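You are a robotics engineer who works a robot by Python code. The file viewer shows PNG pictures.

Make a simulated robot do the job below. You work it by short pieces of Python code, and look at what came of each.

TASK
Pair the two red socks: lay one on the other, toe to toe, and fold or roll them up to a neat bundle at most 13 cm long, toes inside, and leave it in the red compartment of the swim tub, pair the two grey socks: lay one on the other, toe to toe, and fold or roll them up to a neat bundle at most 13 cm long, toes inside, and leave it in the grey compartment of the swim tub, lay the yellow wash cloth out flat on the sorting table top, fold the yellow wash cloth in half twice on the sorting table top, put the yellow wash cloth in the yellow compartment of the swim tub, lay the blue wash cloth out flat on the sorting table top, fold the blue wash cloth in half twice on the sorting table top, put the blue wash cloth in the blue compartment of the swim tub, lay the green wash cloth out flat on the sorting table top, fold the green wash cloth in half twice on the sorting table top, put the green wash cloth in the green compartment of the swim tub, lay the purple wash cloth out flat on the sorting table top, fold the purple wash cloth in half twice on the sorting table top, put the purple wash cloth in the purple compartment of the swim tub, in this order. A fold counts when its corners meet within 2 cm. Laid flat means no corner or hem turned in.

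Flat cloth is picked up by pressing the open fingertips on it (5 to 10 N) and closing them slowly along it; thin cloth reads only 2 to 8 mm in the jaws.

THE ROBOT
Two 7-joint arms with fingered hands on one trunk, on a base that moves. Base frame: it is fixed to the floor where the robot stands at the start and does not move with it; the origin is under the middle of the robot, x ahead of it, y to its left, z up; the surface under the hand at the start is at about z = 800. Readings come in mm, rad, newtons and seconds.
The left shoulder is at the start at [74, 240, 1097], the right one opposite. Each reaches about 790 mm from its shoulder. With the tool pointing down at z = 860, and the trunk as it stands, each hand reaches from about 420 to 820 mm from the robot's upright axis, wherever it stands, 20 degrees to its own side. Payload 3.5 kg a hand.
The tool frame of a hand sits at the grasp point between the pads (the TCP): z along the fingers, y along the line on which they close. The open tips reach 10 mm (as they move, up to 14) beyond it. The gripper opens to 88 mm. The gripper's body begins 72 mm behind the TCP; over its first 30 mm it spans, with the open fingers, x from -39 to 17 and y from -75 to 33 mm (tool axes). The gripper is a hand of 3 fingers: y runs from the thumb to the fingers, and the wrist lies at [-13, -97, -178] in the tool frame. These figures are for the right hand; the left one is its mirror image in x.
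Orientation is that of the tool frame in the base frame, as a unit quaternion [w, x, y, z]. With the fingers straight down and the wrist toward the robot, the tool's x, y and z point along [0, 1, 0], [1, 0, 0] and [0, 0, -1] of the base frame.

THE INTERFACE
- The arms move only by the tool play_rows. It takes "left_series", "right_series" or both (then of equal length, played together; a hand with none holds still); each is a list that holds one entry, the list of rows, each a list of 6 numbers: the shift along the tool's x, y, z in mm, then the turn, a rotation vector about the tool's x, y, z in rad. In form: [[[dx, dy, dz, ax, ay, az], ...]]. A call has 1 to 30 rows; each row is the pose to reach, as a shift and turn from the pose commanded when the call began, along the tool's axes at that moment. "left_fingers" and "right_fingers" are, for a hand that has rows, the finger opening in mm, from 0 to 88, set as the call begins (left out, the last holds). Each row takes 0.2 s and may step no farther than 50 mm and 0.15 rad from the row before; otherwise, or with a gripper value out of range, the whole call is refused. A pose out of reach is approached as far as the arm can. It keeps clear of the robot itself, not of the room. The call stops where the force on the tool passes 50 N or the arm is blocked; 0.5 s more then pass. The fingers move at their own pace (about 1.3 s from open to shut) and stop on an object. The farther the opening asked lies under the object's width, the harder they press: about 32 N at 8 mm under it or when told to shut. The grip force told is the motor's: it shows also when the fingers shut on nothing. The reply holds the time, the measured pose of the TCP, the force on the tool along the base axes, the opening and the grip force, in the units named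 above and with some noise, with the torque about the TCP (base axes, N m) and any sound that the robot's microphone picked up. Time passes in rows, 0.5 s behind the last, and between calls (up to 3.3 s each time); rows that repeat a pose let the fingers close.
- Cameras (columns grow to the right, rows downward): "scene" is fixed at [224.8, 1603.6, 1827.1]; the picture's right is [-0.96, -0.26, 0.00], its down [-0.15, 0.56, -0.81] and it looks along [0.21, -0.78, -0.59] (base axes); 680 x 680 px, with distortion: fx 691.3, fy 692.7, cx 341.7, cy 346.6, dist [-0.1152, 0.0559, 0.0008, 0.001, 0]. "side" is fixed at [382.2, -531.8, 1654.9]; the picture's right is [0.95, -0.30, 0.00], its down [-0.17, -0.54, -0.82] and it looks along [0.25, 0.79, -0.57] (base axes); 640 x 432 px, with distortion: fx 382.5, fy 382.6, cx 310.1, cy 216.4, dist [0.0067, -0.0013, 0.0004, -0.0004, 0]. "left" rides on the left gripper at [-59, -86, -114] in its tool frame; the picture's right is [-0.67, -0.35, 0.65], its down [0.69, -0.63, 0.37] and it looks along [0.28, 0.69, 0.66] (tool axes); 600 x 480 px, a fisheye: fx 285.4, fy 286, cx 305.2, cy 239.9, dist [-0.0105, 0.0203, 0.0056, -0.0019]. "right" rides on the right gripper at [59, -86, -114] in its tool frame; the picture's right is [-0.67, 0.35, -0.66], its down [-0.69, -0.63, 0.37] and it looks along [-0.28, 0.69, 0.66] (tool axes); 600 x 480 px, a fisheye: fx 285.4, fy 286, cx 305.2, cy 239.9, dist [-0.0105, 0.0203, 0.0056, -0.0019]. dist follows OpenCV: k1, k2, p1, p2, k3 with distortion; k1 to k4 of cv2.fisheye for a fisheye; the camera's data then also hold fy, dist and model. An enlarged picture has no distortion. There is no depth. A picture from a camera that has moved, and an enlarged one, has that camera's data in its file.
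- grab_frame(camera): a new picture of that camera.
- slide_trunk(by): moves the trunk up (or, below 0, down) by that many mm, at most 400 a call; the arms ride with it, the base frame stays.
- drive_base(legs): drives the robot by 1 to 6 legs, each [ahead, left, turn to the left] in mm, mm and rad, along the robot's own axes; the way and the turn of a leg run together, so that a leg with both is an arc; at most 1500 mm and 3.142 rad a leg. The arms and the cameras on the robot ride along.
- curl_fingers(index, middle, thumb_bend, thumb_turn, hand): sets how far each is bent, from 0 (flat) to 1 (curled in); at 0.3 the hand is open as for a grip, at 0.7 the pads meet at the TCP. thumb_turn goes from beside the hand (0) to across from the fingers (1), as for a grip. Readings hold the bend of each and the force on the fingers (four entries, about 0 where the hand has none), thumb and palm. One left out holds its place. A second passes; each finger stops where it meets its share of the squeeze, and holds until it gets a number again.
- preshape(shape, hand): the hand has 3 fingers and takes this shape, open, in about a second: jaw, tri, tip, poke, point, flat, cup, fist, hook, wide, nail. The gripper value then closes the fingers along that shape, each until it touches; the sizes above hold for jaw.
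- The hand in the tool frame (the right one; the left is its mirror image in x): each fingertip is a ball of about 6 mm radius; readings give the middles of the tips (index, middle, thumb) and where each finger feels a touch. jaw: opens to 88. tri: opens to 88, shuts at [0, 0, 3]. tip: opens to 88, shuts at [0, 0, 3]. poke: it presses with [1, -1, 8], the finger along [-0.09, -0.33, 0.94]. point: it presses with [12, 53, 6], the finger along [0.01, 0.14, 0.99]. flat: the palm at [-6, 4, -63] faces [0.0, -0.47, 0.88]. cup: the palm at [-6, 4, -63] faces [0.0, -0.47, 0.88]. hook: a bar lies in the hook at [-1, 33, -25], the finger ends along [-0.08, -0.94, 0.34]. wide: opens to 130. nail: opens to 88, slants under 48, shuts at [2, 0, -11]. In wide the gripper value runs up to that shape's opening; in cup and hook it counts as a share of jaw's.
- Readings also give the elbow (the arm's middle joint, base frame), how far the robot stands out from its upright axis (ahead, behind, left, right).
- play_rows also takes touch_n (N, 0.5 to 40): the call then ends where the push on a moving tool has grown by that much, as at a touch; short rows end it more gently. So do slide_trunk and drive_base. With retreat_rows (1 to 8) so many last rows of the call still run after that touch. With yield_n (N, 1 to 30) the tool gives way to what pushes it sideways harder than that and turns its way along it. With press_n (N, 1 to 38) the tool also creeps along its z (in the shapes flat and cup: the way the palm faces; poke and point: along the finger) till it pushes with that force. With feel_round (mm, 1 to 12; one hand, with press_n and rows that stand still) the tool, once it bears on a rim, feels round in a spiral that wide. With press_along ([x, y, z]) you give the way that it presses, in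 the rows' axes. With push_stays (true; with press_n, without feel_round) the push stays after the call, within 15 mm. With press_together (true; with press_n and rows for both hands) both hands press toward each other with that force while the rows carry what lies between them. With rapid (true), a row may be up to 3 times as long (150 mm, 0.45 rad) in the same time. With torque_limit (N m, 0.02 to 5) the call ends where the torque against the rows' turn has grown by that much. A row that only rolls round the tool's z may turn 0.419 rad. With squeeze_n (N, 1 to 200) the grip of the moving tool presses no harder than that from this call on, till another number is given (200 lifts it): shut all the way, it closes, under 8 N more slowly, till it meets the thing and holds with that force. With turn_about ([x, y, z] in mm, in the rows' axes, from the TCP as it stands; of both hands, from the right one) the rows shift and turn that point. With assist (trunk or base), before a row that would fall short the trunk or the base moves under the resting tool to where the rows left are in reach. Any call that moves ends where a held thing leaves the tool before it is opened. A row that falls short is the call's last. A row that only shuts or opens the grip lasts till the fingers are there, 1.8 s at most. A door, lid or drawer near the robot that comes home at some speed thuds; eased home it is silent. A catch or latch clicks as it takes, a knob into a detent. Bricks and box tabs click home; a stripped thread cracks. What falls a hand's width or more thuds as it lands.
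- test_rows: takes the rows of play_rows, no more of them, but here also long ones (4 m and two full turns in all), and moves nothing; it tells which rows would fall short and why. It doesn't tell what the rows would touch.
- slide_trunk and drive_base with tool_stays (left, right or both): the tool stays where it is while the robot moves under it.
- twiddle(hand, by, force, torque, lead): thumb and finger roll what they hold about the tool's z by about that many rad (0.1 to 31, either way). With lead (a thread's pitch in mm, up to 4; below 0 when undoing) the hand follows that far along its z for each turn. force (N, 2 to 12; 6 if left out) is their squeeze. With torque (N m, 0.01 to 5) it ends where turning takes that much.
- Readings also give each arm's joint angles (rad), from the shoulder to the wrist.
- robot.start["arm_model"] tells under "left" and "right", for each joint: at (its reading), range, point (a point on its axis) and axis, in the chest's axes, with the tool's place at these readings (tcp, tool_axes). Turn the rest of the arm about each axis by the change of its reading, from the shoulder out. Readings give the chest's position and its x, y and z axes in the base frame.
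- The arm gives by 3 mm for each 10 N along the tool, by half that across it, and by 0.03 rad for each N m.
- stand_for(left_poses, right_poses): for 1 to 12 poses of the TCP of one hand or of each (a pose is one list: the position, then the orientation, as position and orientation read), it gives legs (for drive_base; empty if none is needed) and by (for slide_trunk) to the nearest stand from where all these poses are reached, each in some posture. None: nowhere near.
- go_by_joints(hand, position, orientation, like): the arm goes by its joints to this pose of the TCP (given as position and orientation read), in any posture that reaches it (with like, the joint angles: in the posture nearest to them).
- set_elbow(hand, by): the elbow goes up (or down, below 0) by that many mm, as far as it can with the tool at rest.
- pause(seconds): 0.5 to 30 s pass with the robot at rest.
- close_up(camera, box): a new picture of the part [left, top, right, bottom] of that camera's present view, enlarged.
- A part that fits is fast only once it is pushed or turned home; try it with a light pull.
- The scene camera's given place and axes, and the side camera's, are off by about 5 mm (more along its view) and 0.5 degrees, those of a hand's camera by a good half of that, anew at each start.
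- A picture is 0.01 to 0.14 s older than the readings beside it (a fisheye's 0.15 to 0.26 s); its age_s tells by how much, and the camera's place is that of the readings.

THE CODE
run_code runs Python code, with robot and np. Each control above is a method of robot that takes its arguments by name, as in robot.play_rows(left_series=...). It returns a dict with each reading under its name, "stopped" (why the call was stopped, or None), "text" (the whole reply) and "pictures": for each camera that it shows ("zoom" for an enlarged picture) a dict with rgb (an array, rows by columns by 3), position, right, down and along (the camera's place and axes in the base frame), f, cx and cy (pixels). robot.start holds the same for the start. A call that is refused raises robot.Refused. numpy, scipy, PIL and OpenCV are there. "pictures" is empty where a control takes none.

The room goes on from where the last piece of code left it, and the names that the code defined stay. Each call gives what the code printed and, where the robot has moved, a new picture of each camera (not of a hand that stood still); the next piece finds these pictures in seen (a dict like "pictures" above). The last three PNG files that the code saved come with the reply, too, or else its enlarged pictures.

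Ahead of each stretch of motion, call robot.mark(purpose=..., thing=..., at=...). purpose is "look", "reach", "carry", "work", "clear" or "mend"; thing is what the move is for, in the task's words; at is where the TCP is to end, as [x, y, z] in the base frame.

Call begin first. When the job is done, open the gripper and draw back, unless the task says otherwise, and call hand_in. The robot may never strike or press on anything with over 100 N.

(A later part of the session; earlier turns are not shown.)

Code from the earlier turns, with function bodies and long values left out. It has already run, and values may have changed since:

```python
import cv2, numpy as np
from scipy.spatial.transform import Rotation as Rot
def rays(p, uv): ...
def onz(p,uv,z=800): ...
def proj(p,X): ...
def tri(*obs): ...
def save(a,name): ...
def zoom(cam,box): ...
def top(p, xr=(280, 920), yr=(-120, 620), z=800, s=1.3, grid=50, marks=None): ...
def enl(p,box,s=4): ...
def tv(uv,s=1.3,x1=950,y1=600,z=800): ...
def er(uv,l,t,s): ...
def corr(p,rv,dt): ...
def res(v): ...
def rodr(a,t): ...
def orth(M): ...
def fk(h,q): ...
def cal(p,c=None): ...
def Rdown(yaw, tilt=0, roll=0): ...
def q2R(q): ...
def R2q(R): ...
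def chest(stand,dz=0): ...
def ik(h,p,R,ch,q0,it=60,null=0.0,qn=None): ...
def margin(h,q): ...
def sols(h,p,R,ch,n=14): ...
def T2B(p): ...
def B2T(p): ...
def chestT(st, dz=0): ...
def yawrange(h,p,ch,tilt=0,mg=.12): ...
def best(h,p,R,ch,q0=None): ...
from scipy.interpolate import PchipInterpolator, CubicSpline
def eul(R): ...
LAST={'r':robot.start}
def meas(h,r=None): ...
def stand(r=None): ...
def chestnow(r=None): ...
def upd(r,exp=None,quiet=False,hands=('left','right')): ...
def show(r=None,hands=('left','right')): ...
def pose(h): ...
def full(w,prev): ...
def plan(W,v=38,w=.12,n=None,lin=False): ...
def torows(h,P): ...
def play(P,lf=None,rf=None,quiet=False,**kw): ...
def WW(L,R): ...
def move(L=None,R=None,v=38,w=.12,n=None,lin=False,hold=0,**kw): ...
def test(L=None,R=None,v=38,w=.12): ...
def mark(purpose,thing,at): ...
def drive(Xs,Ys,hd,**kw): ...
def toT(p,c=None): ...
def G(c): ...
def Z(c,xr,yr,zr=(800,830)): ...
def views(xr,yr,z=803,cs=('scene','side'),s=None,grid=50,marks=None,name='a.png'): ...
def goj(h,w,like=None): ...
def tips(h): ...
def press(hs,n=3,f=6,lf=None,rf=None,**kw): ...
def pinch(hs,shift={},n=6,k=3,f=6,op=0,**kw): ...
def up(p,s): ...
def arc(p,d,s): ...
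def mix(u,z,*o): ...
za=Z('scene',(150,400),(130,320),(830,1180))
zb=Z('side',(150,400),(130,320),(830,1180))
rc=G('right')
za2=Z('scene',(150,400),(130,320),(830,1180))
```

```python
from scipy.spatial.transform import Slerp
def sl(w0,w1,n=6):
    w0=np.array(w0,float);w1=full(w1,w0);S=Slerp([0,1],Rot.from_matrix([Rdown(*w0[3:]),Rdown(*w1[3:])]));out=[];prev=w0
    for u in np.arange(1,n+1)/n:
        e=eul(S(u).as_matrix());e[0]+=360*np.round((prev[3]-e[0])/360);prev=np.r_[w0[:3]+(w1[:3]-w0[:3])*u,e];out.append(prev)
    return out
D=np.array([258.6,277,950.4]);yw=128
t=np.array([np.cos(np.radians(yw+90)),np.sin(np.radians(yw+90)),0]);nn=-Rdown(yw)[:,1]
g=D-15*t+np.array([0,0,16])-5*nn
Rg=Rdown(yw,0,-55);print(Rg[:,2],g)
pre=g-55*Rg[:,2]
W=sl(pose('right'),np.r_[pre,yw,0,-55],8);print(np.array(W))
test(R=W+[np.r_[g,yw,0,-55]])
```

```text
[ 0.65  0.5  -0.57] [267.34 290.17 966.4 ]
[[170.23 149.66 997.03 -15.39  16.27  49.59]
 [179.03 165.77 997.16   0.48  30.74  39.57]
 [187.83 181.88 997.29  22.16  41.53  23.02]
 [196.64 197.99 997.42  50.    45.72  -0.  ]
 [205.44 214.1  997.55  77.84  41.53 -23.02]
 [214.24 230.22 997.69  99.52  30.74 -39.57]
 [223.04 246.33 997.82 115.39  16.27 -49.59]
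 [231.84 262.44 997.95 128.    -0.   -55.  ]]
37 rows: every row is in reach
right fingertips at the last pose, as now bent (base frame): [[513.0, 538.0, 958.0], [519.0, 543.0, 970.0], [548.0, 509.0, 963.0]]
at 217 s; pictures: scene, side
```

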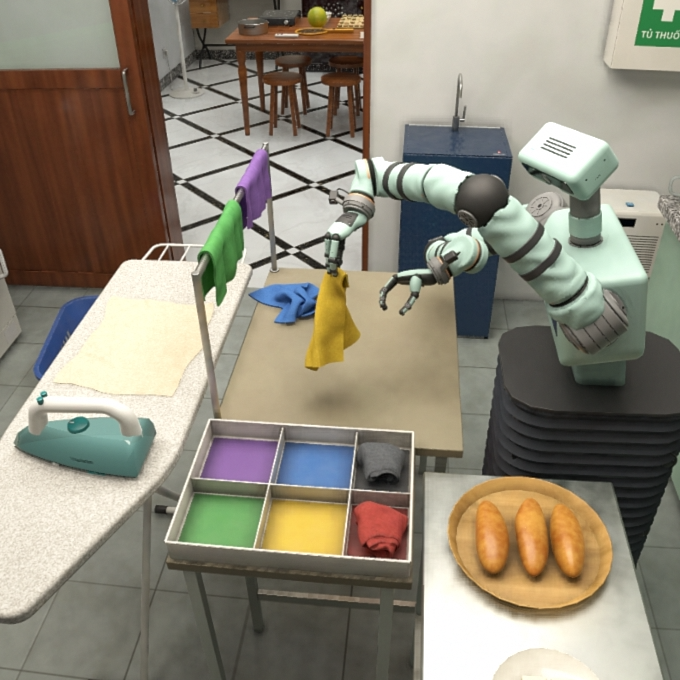

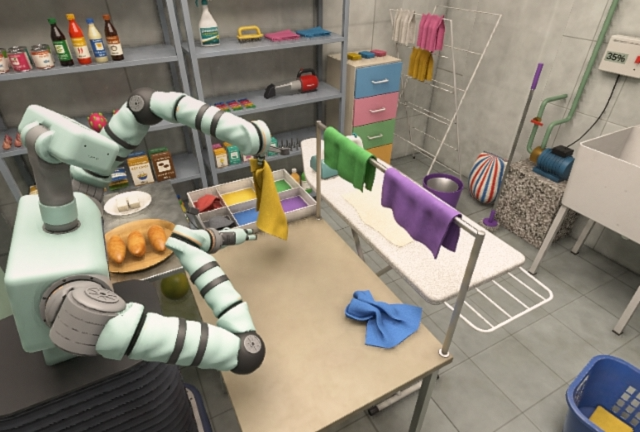

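```python
def plan(W,v=38,w=.12,n=None,lin=False):
    K={}
    for h,L in W.items():
        k=[pose(h)]
        for x in L: k.append(full(x,k[-1]))
        k=np.array(k)
        k[0,3]+=360*np.round((k[1,3]-k[0,3])/360)
        K[h]=k
    def ang(k): return np.array([Rot.from_matrix(Rdown(*a[3:]).T@Rdown(*b[3:])).magnitude() for a,b in zip(k,k[1:])])
    d=np.max([np.maximum(np.linalg.norm(np.diff(k[:,:3],axis=0),axis=1)/v,ang(k)/w) for k in K.values()],axis=0)+1e-3
    s=np.r_[0,np.cumsum(d)]
    n0=n or max(2,int(np.ceil(s[-1]+(0 if lin else 1.5))))
    while True:
        if lin or n0<4: u=np.arange(1,n0+1)/n0
        else:
            vel=np.minimum(1,np.minimum(np.arange(n0)+.7,n0-.4-np.arange(n0))/2.);u=np.cumsum(vel)/vel.sum()
        out={h:PchipInterpolator(s,k)(u*s[-1]) for h,k in K.items()};ok=True
        for h,P in out.items():
            A=np.r_[K[h][:1],P]
            if np.linalg.norm(np.diff(A[:,:3],axis=0),axis=1).max()>49 or ang(A).max()>.147: ok=False
        if ok: return out
        n0+=1
yw=105;g=np.array([271,284,966.]);Rg=Rdown(yw,0,-55)
W=sl(pose('right'),np.r_[g-95*Rg[:,2],yw,0,-55],6)+[np.r_[g-45*Rg[:,2],yw,0,-55]]
move(R=W,rf=26,w=.13,v=25)
def draw(p,pts,box=None,s=3,name='a.png'):
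    im=np.ascontiguousarray(p['rgb']);box=box or (0,0,im.shape[1],im.shape[0]);im=enl(p,box,s)
    for u in proj(p,np.array(pts).reshape(-1,3)): cv2.circle(im,(int((u[0]-box[0]+.5)*s),int((u[1]-box[1]+.5)*s)),4,(0,255,255),-1)
    save(im,name)
tp=tips('right');gt=tp+45*Rg[:,2]
rc=G('right');draw(rc,list(gt)+[D],(150,120,450,420),3,'a.png')
za=Z('scene',(190,350),(200,320),(900,1060));draw(za,list(gt)+[D],None,1,'b.png')
```

```text
t 223.8 stopped: None
  R [238.4 274.5 989.7] [105.    0.2 -55.3] F [-0.1  0.3  0.4] open 25.6 grip 0.1 q [ 2.02  0.55 -1.68  1.76  0.69 -0.58  0.49]
  > right joints allow a turn about the tool's z of: [2.094, -0.524]
at 224 s; pictures: scene, right, side, a.png, b.png
```

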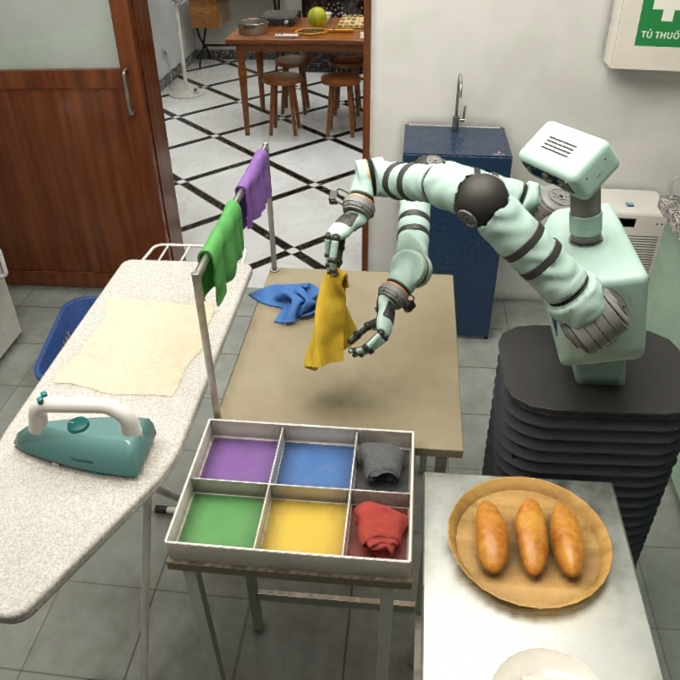

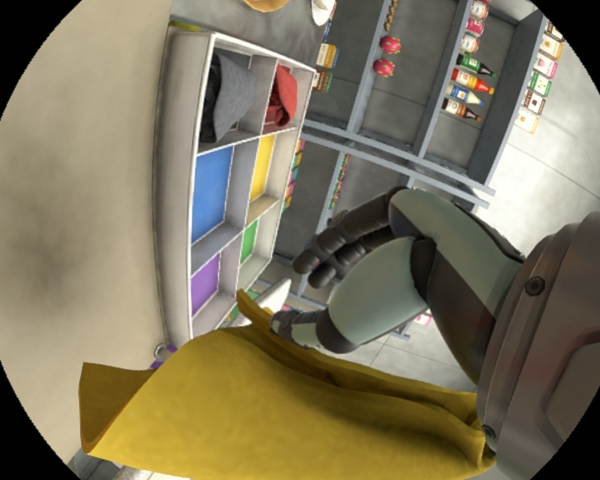

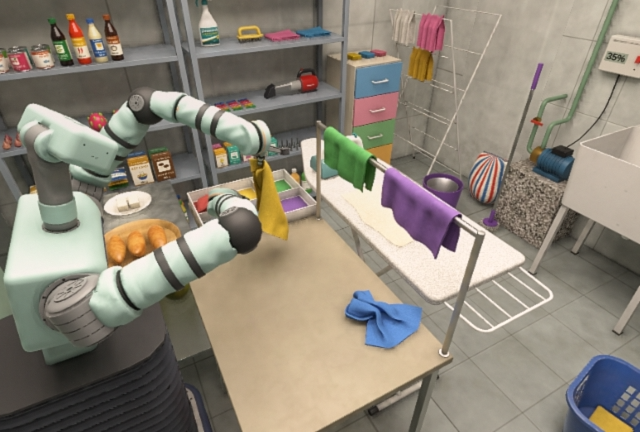

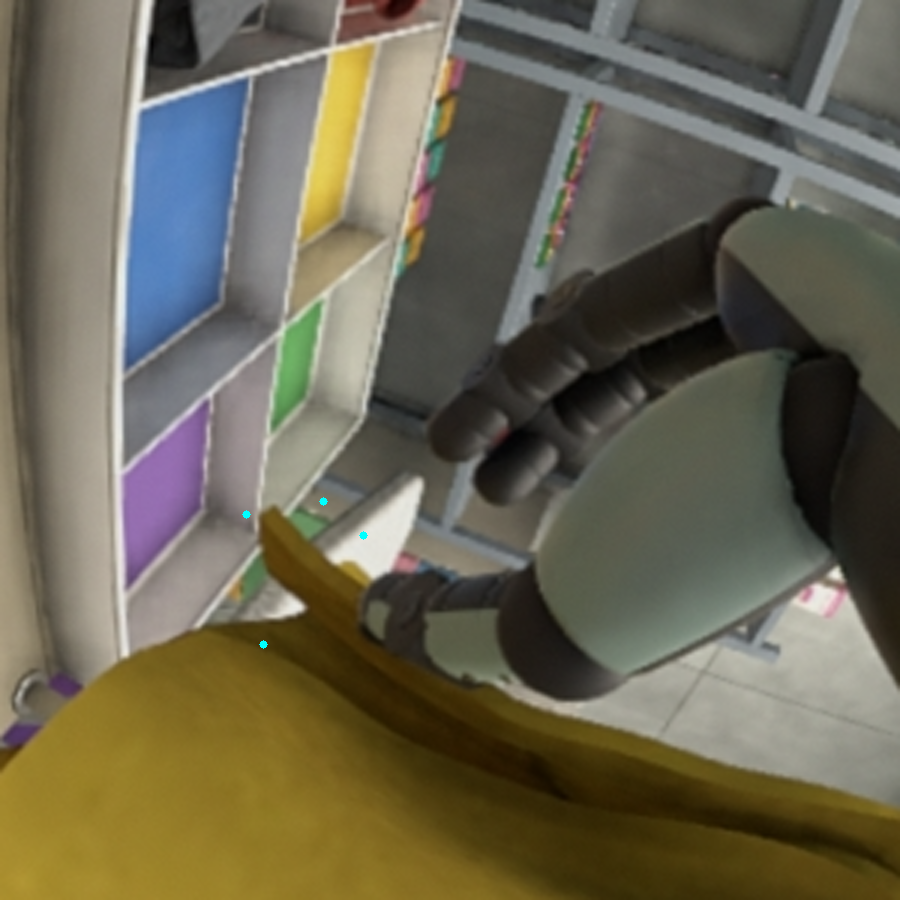

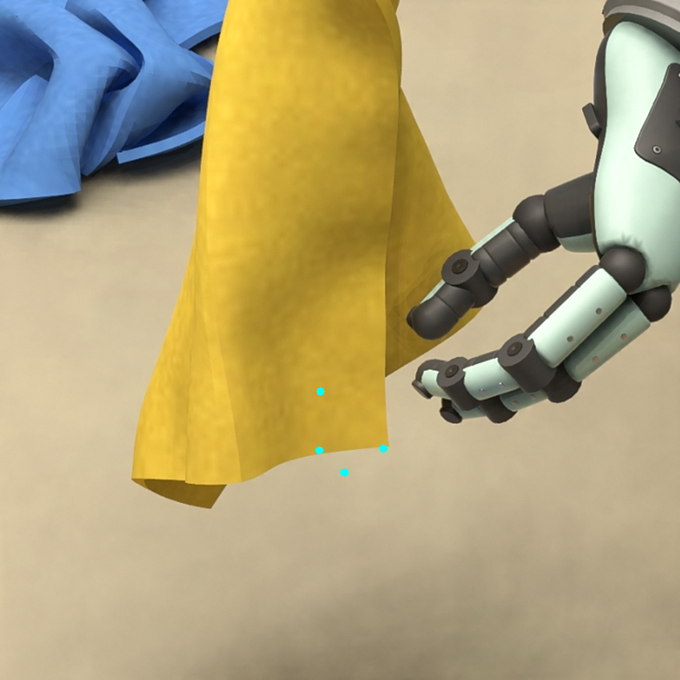

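```python
g2=meas('right')[0]+42*Rg[:,2]+[0,0,3]
move(R=[g2],v=12)
save(enl(G('right'),(150,120,450,420),3),'a.png')
move(R=[g2],n=4,rf=0)
print(LAST['r']['right_fingertips'])
save(enl(G('right'),(150,120,450,420),3),'b.png')
za=Z('scene',(190,350),(200,320),(900,1060));save(za['rgb'],'c.png')
```

```text
t 225.4 stopped: None
  R [269.2 282.3 969.5] [104.9   0.1 -55.2] F [ 0.4  0.5 -0.1] open 25.6 grip 0.0 q [ 1.98  0.49 -1.71  1.61  0.66 -0.47  0.42]
  > right joints allow a turn about the tool's z of: [1.92, -0.349]
t 227.5 stopped: None
  R [272.6 284.1 969.2] [105.    0.  -55.2] F [ 0.6 -0.3 -0.2] open 0.2 grip 32.3 q [ 1.98  0.48 -1.71  1.59  0.67 -0.46  0.41]
  > right joints allow a turn about the tool's z of: [1.92, -0.349]
[[4.1, -0.9, 2.8], [-10.1, 2.9, 4.4], [-0.3, -5.9, 1.7]]
at 229 s; pictures: scene, right, side, a.png, b.png, c.png
```

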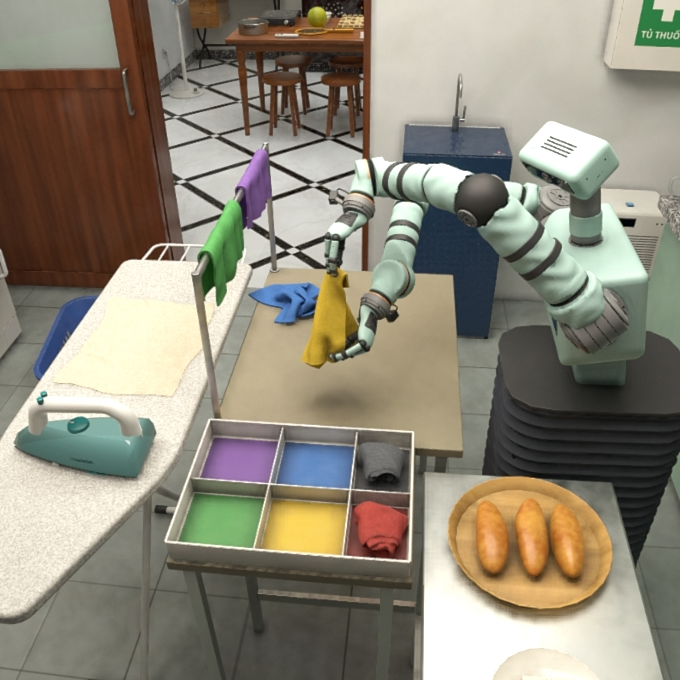

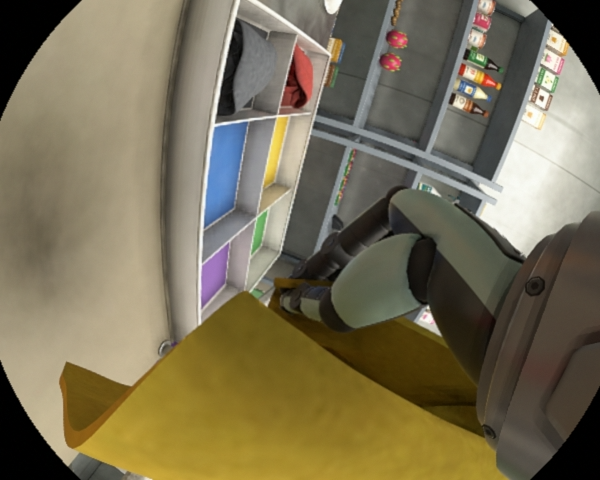

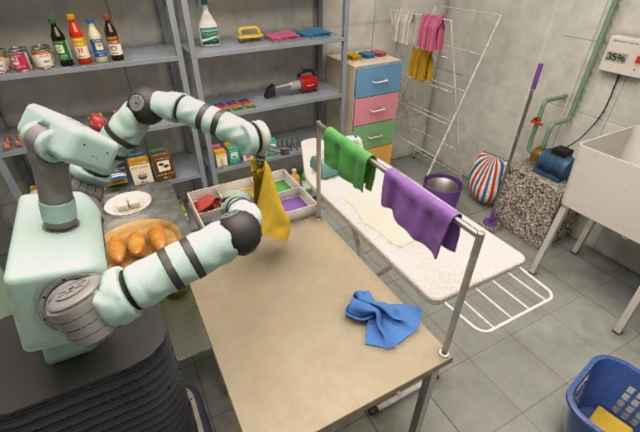

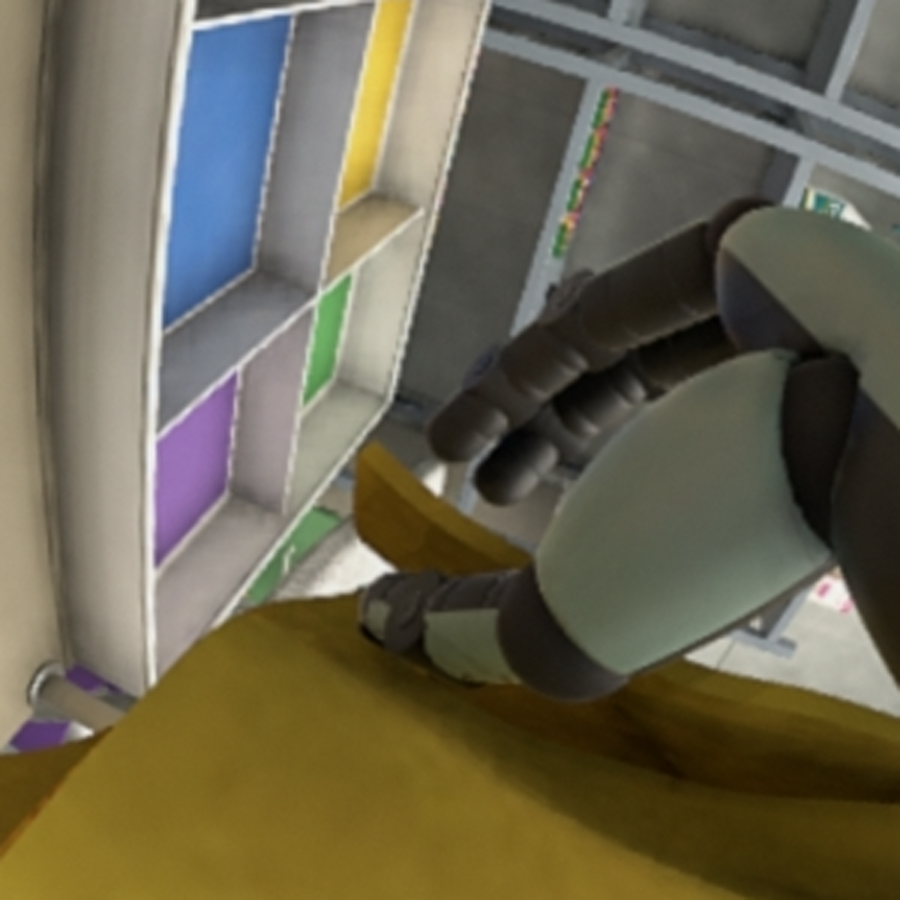

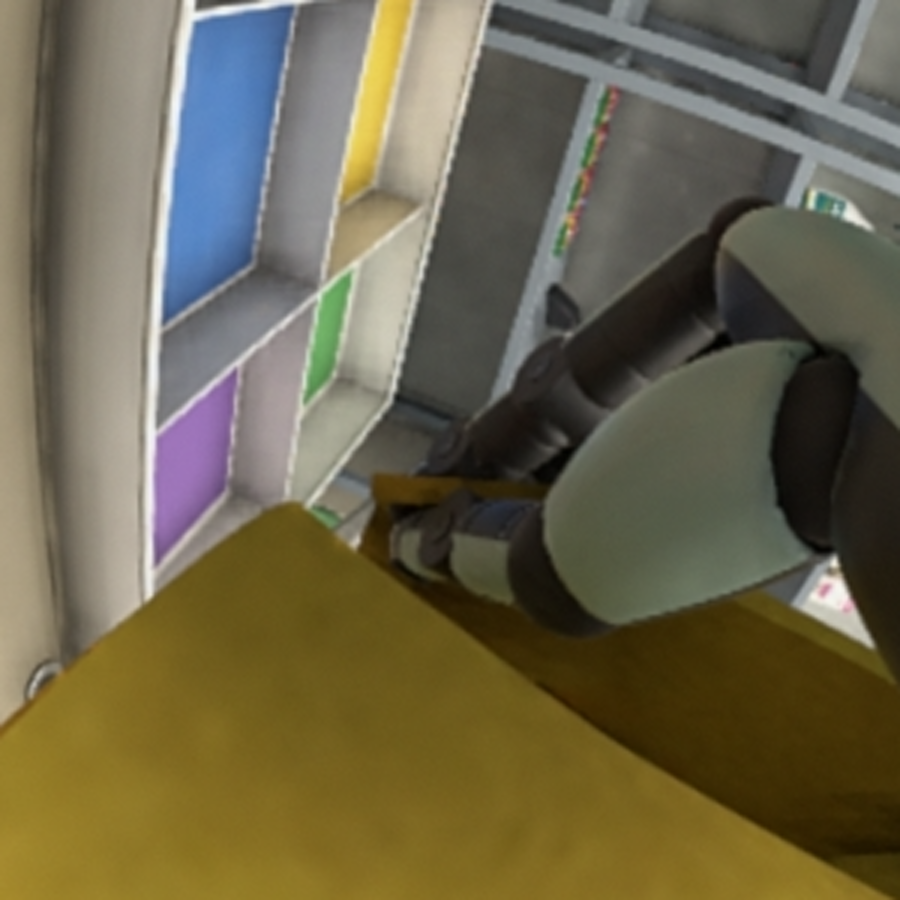

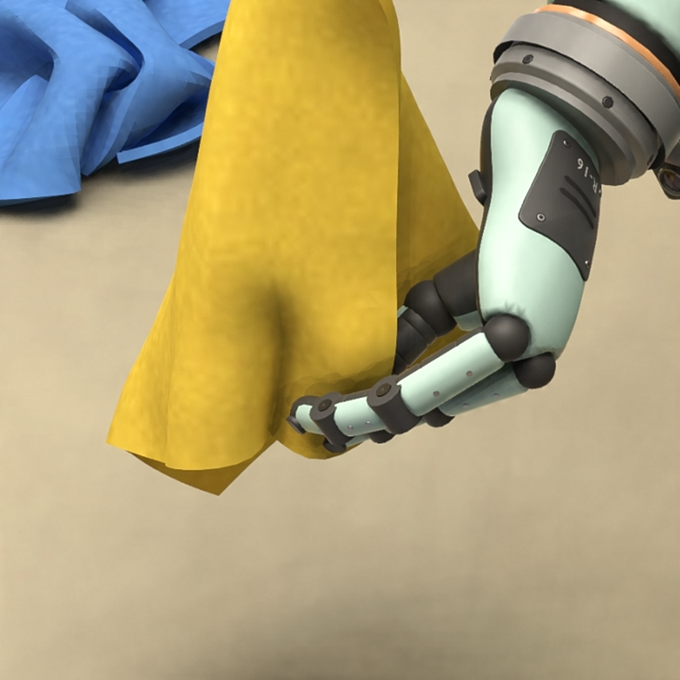

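```python
mark('work','yellow wash cloth, spread it between the hands',(130,100,1078))
L=[(268,250,1143,15,17),(250,255,1140,-42,14),(200,225,1125,-62,8),(135,180,1082,-78,0)]
R=[(268,262,970,98,0,-52),(255,212,975,82,0,-44),(200,82,1035,30,0,-12),(135,8,1075,-12,0,10)]
P=plan(WW(L,R),30,.13);print(np.linalg.norm(P['left'][:,:3]-P['right'][:,:3],axis=1).round())
test(L=L,R=R,v=30,w=.13)
```

```text
[185. 184. 182. 180. 179. 177. 176. 174. 173. 172. 171. 171. 170. 170. 170. 170. 171. 170. 168. 166. 165. 164. 165. 166. 168. 170. 171. 171. 172. 172. 172.
 172. 172.]
33 rows: every row is in reach
left fingertips at the last pose, as now bent (base frame): [[411.0, 389.0, 1078.0], [426.0, 389.0, 1077.0], [416.0, 402.0, 1079.0]]
right fingertips at the last pose, as now bent (base frame): [[445.0, 229.0, 1072.0], [448.0, 214.0, 1068.0], [440.0, 224.0, 1072.0]]
at 230 s; pictures: scene, side
```

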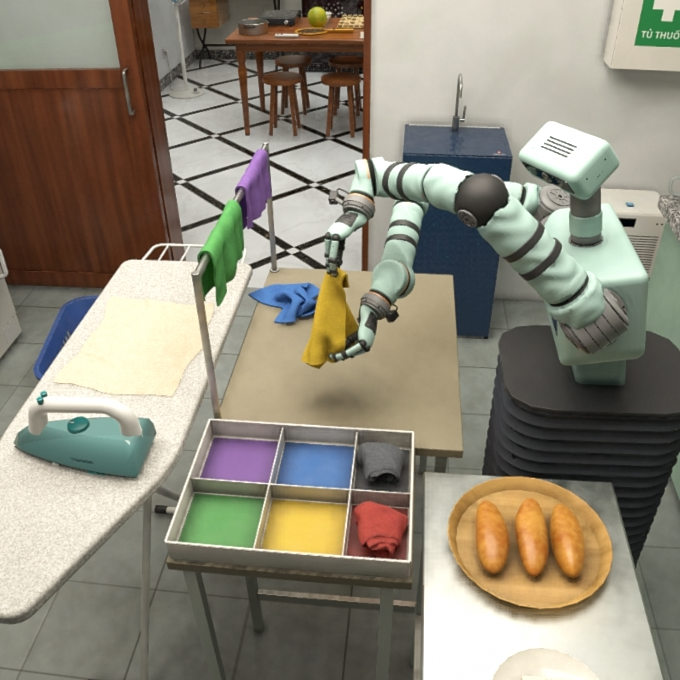

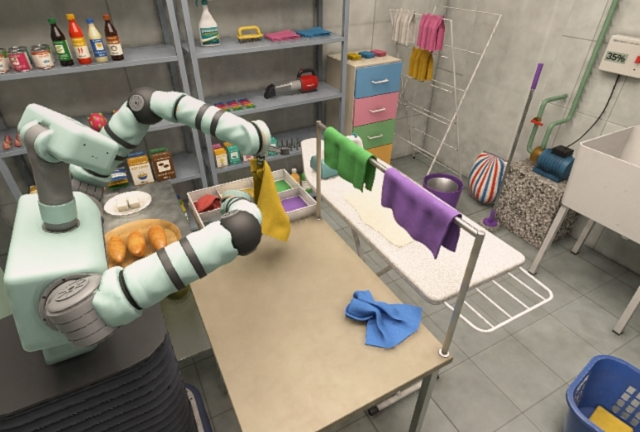

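```python
L=[(268,250,1143,15,17),(250,255,1140,-42,14),(200,222,1122,-62,8),(135,176,1082,-78,0)]
R=[(268,262,970,98,0,-52),(255,212,977,82,0,-44),(200,88,1038,30,0,-12),(135,18,1075,-12,0,10)]
move(L=L,R=R,v=30,w=.14)
za=Z('scene',(40,240),(-40,260),(820,1120));zb=Z('side',(40,240),(-40,260),(820,1120))
```

```text
t 236.4 stopped: None
  L [ 155.6  193.6 1096.1] [-72.9   2.9  -0.2] F [ 0.5 -0.1 -0.9] open 0.1 grip 31.8 q [ 1.92  1.27 -1.21  1.98  2.39 -1.19  0.21]
  R [ 156.3   36.4 1064.6] [ 1.5 -0.   3.3] F [-0.1 -0.3 -0.8] open 0.2 grip 32.0 q [ 2.51  1.11 -1.85  2.22  1.87 -1.3   2.02]
  > left joints allow a turn about the tool's z of: [0.698, -2.618] | right joints allow a turn about the tool's z of: [1.396, -2.094]
t 237.8 stopped: None
  L [ 135.2  175.2 1085. ] [-77.7  -0.   -0.2] F [ 0.3  1.6 -0.5] open 0.1 grip 32.3 q [ 1.93  1.21 -1.22  2.    2.4  -1.22  0.22]
  R [ 136.    19.8 1074.7] [-11.9   0.1  10.2] F [-0.5  0.2 -0.2] open 0.2 grip 32.0 q [ 2.62  1.18 -1.92  2.33  1.89 -1.34  2.32]
  > left joints allow a turn about the tool's z of: [0.698, -2.618] | right joints allow a turn about the tool's z of: [1.222, -2.443]
at 239 s; pictures: scene, right, left, side, 309_zoom.png, 310_zoom.png
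```

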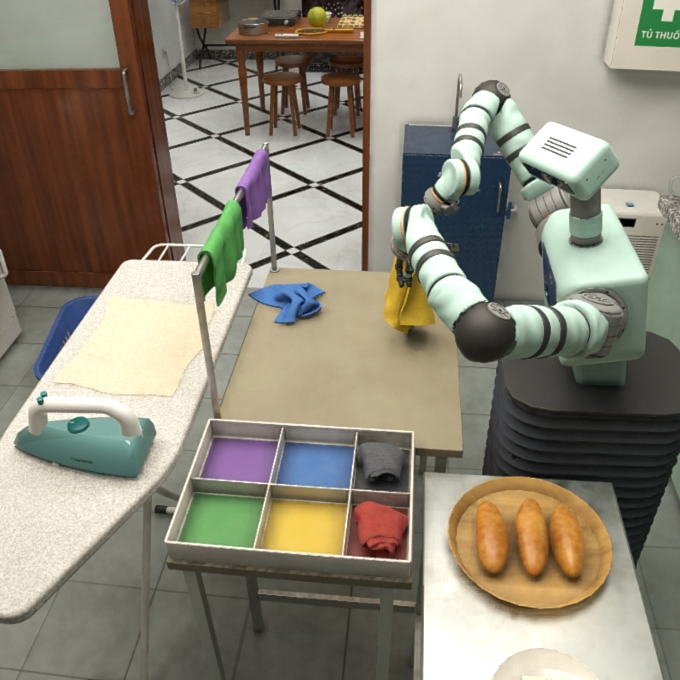

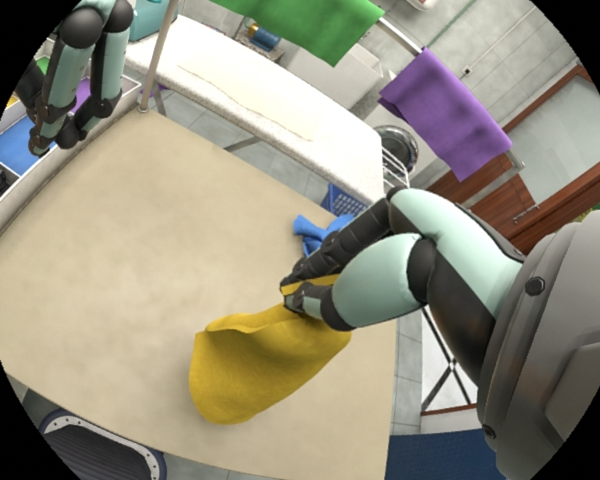

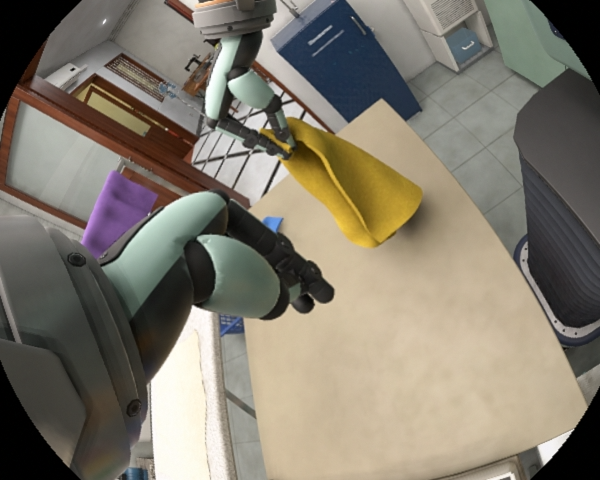

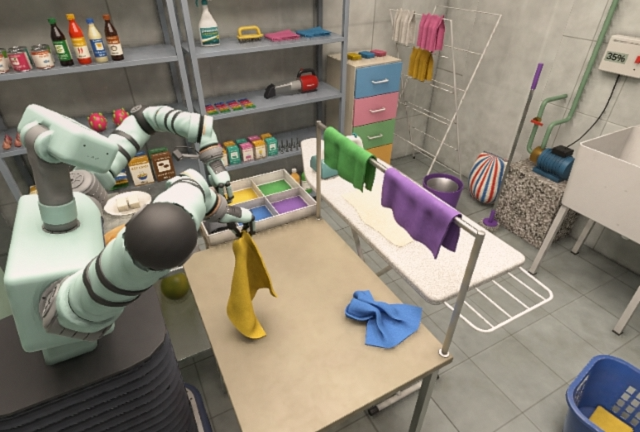

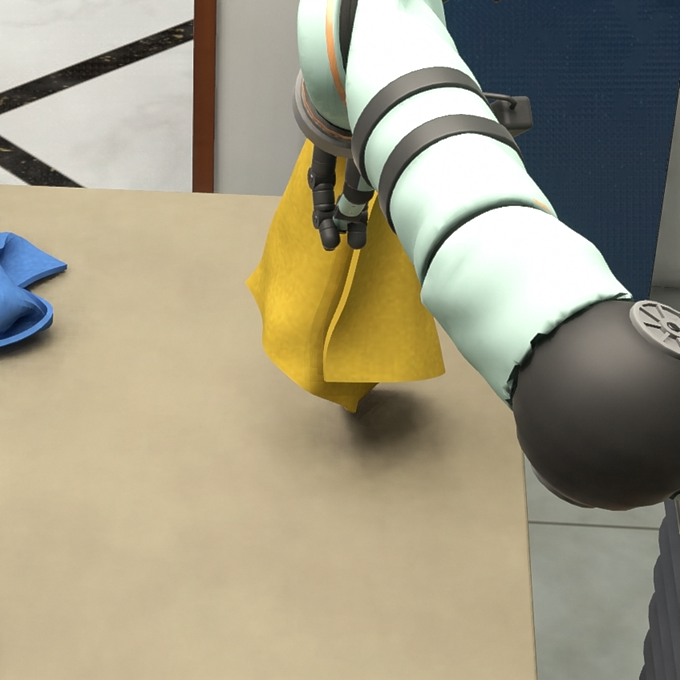

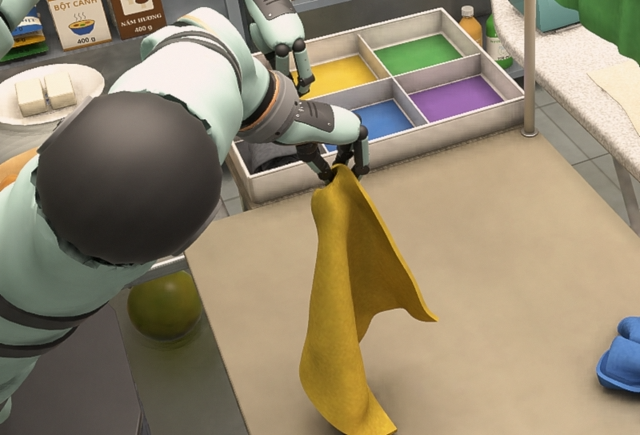

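```python
lc=G('left');rc=G('right')
save(enl(lc,(240,90,450,270),4),'a.png');save(enl(rc,(170,250,380,440),4),'b.png')
print('C',tri((za,(325,381)),(lc,(377,246))),tri((za,(325,381)),(rc,(196,334))))
print('A',tri((za,(247,283)),(zb,(437,321))))
print('pleat',tri((za,(444,373)),(lc,(421,195))))
```

```text
C (array([146.29,  47.29, 891.03]), [1.6, 1.6]) (array([144.64,  38.94, 884.08]), [0.3, 0.3])
A (array([204.31, -47.29, 906.41]), [0.4, 0.4])
pleat (array([ 62.13,   4.74, 873.11]), [0.5, 0.5])
at 241 s; pictures: a.png, b.png
```

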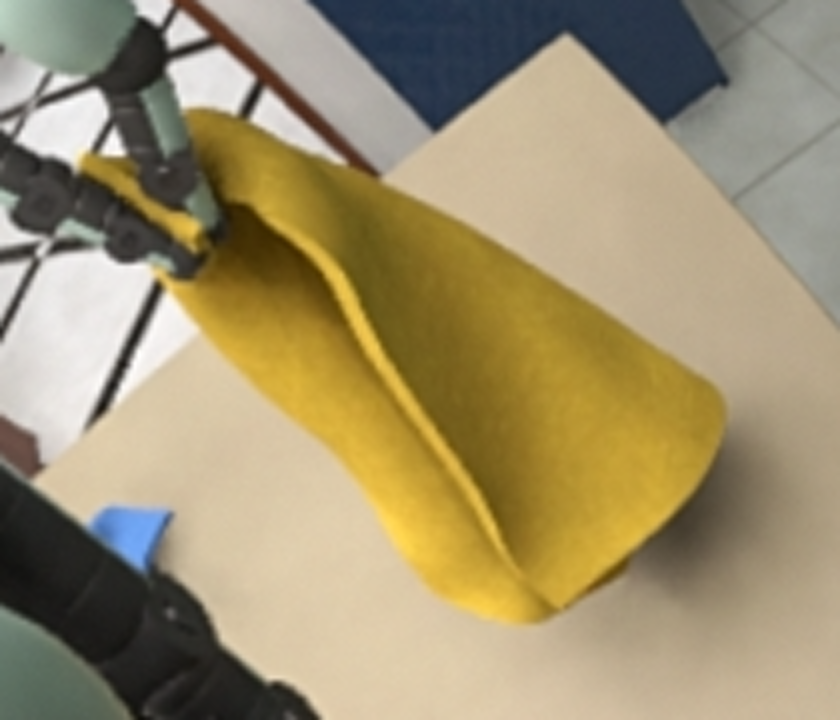

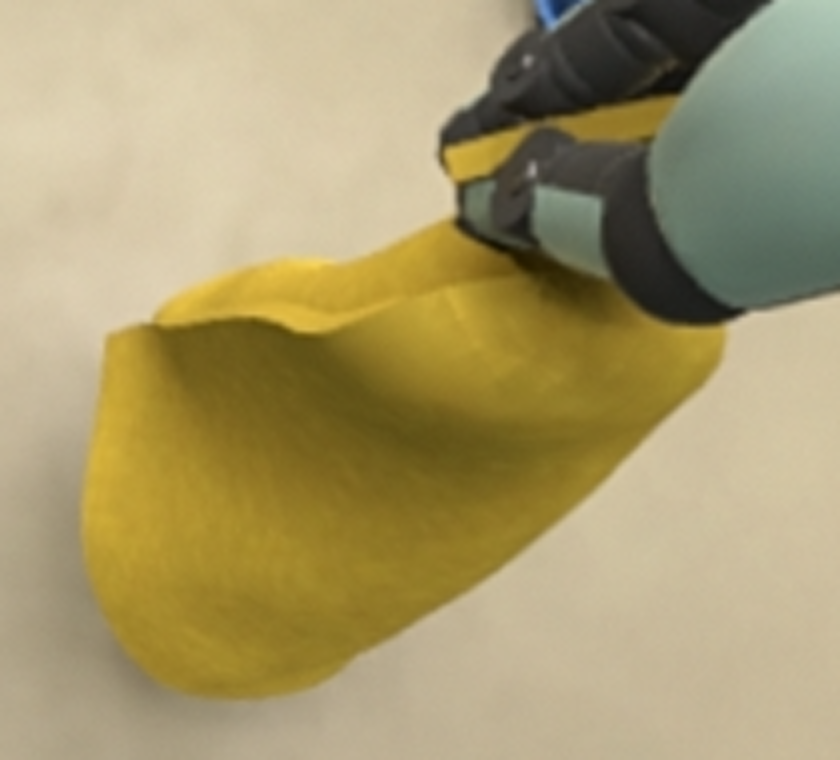

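```python
print(onz(rc,[er(u,170,250,4) for u in[(108,335),(95,420),(84,520),(110,620),(230,697),(160,318),(270,260),(330,262)]],884))
def edgegrasp(c,az,side,roll=55,din=15,up=17,off=0):
    # c corner, az: azimuth in which the flap's tip points; side=+1: yaw=az-90 (roll<0), -1: yaw=az+90 (roll>0)
    t=np.array([np.cos(np.radians(az)),np.sin(np.radians(az)),0]);yw=az-90*side;rl=-roll*side
    R=Rdown(yw,0,rl);g=np.array(c)-din*t+[0,0,up]+off*R[:,1]
    return g,yw,rl,R[:,2]
g,yw,rl,zz=edgegrasp((145,43,887),22,1);print(g,yw,rl,zz)
L=[(175,165,1050,-75,0,-20),np.r_[g-100*zz+[0,25,0],yw,0,rl+5],np.r_[g-48*zz,yw,0,rl]]
test(L=L)
```

```text
[[145.33  38.6  884.  ]
 [121.4   33.81 884.  ]
 [ 94.41  27.7  884.  ]
 [ 71.3   12.96 884.  ]
 [ 61.46 -23.9  884.  ]
 [156.35  26.57 884.  ]
 [187.14   1.74 884.  ]
 [194.74 -16.17 884.  ]]
[131.09  37.38 904.  ] -68 -55 [-0.76 -0.31 -0.57]
11 rows: every row is in reach
left fingertips at the last pose, as now bent (base frame): [[466.0, 273.0, 933.0], [475.0, 273.0, 920.0], [481.0, 265.0, 930.0]]
at 241 s; pictures: scene, side
```

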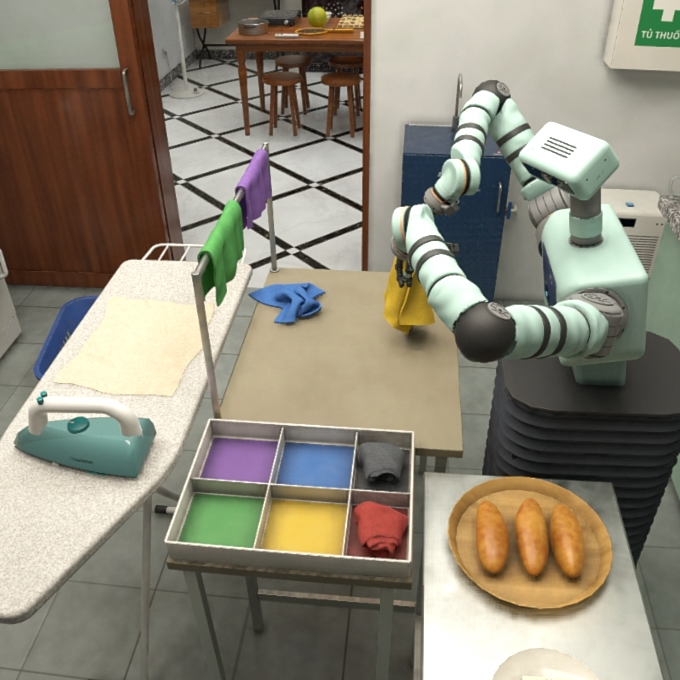

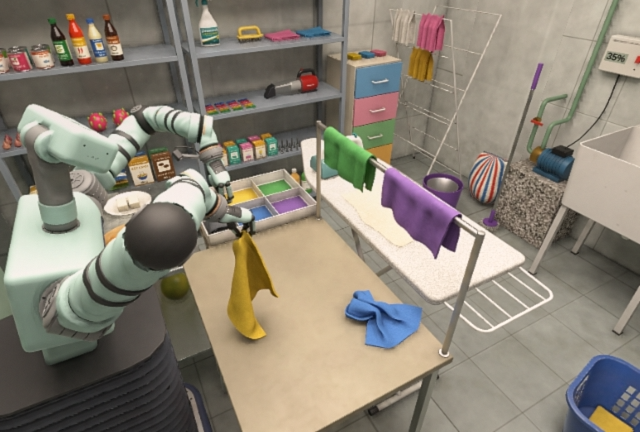

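```python
mark('mend','yellow wash cloth, take the slipped corner again',(131,36,903))
g,yw,rl,zz=edgegrasp((145,41,886),38,1);g[1]+=4;print(g)
L=[(175,165,1050,-70,0,-20),np.r_[g-100*zz+[0,15,0],yw,0,rl+5],np.r_[g-45*zz,yw,0,rl]]
move(L=L,lf=26,v=30)
gt=tips('left')+45*zz
lc=G('left');draw(lc,list(gt)+[(145,41,886)],(150,120,450,420),3,'a.png')
za=Z('scene',(60,230),(-30,100),(840,980));draw(za,list(gt)+[(145,41,886)],None,1,'b.png')
```

```text
[133.18  35.77 903.  ]
t 243.6 stopped: None
  L [162.9  58.2 927.1] [-51.9  -0.4 -54.8] F [-0.7 -0.5  0.8] open 25.5 grip 0.1 q [ 1.35  0.75 -1.16  1.6   2.45 -0.88  0.35]
  > left joints allow a turn about the tool's z of: [1.222, -2.094]
at 244 s; pictures: scene, left, side, a.png, b.png
```

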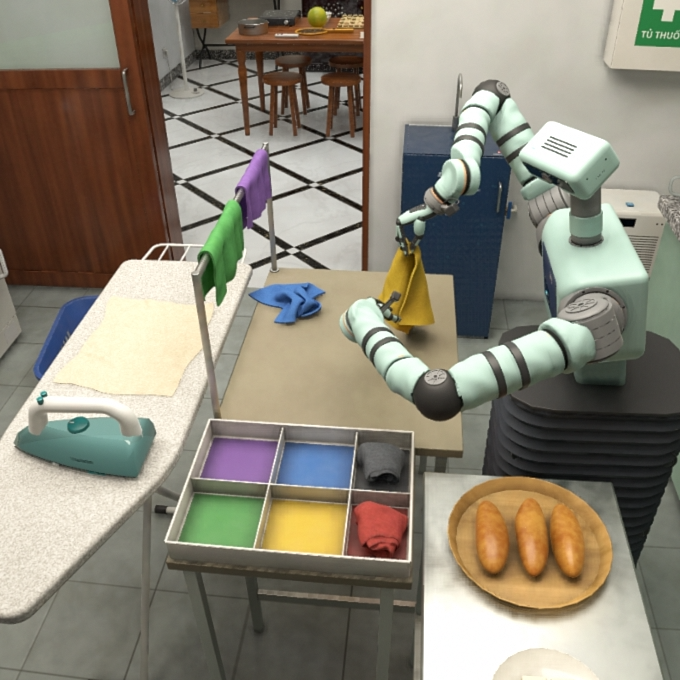

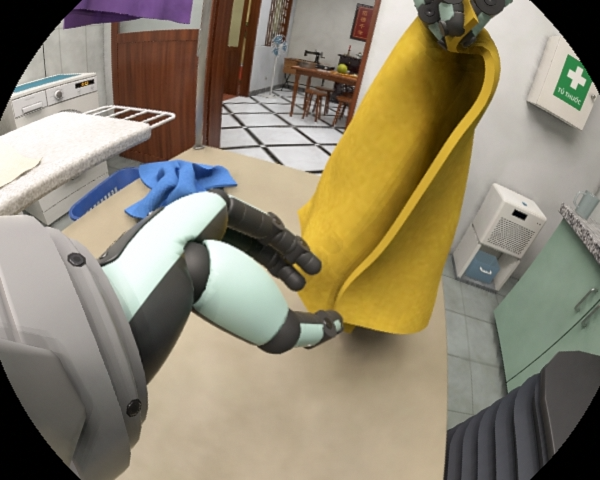

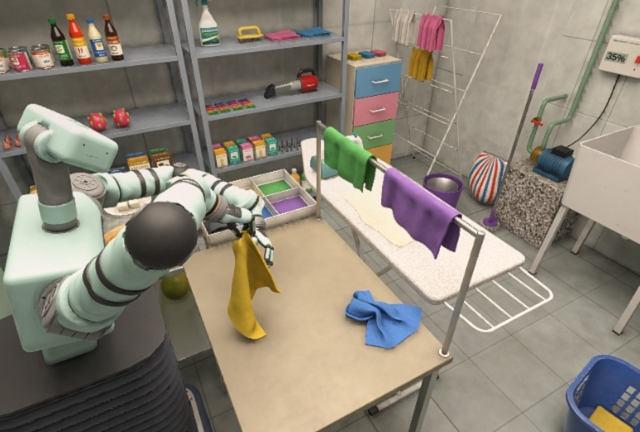

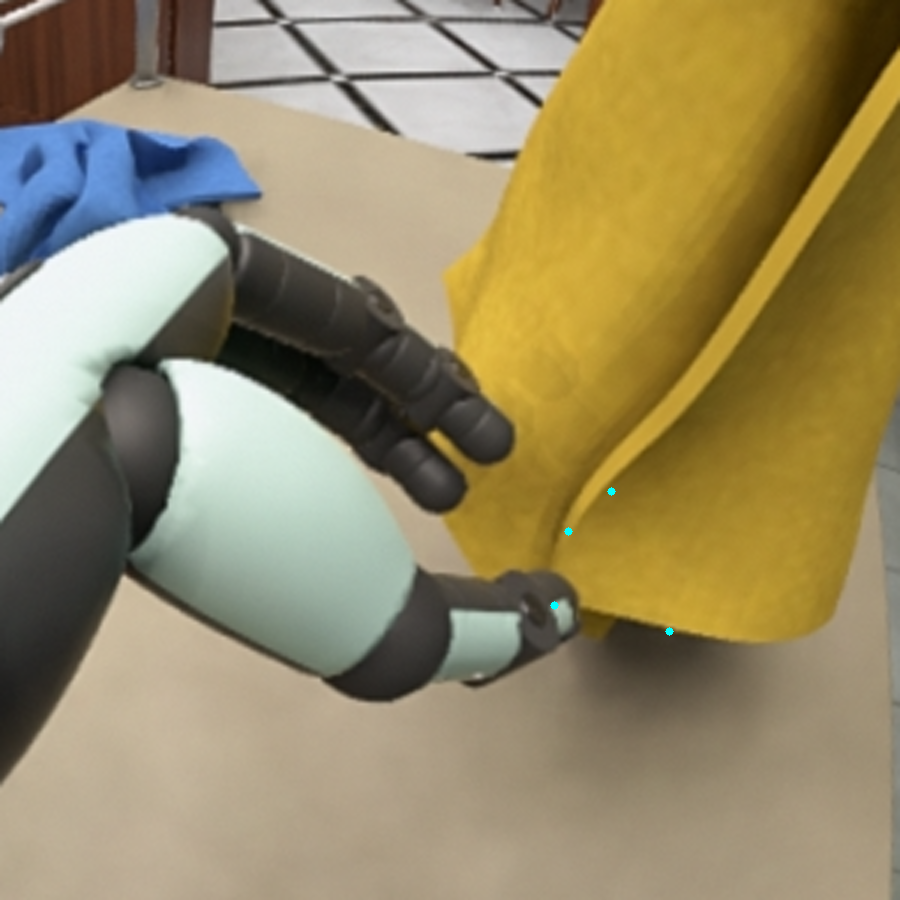

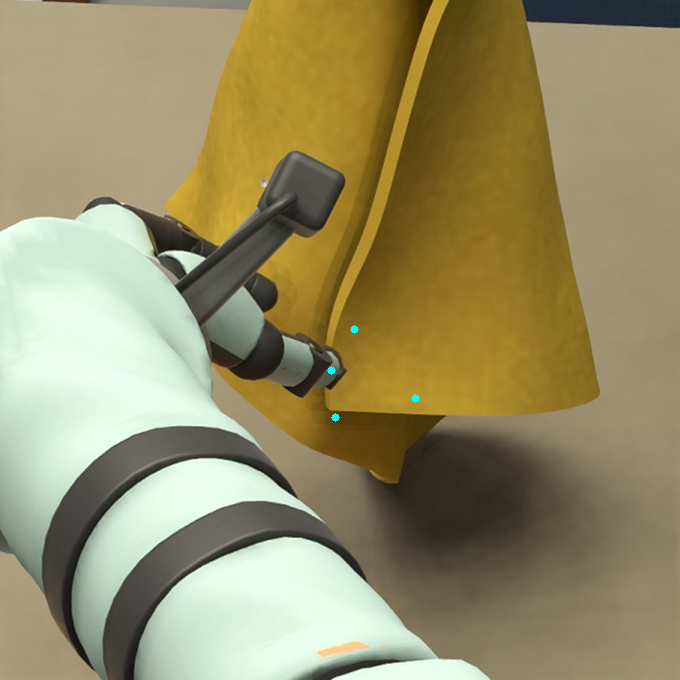

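```python
g2=meas('left')[0]+45*zz+[1,-1,3]
move(L=[g2],v=12,quiet=True)
save(enl(G('left'),(150,120,450,420),3),'a.png')
move(L=[g2],n=4,lf=0)
print(LAST['r']['left_fingertips'])
save(enl(G('left'),(150,120,450,420),3),'b.png')
```

```text
t 247.8 stopped: None
  L [133.   38.6 902. ] [-51.9  -0.4 -54.8] F [ 0.4  0.7 -0.8] open 0.2 grip 32.2 q [ 1.32  0.72 -1.21  1.68  2.32 -0.75  0.38]
  > left joints allow a turn about the tool's z of: [1.396, -2.094]
[[-4.5, 1.6, 3.7], [9.2, -0.3, 4.1], [0.5, -7.1, 4.4]]
at 249 s; pictures: scene, left, side, a.png, b.png
```

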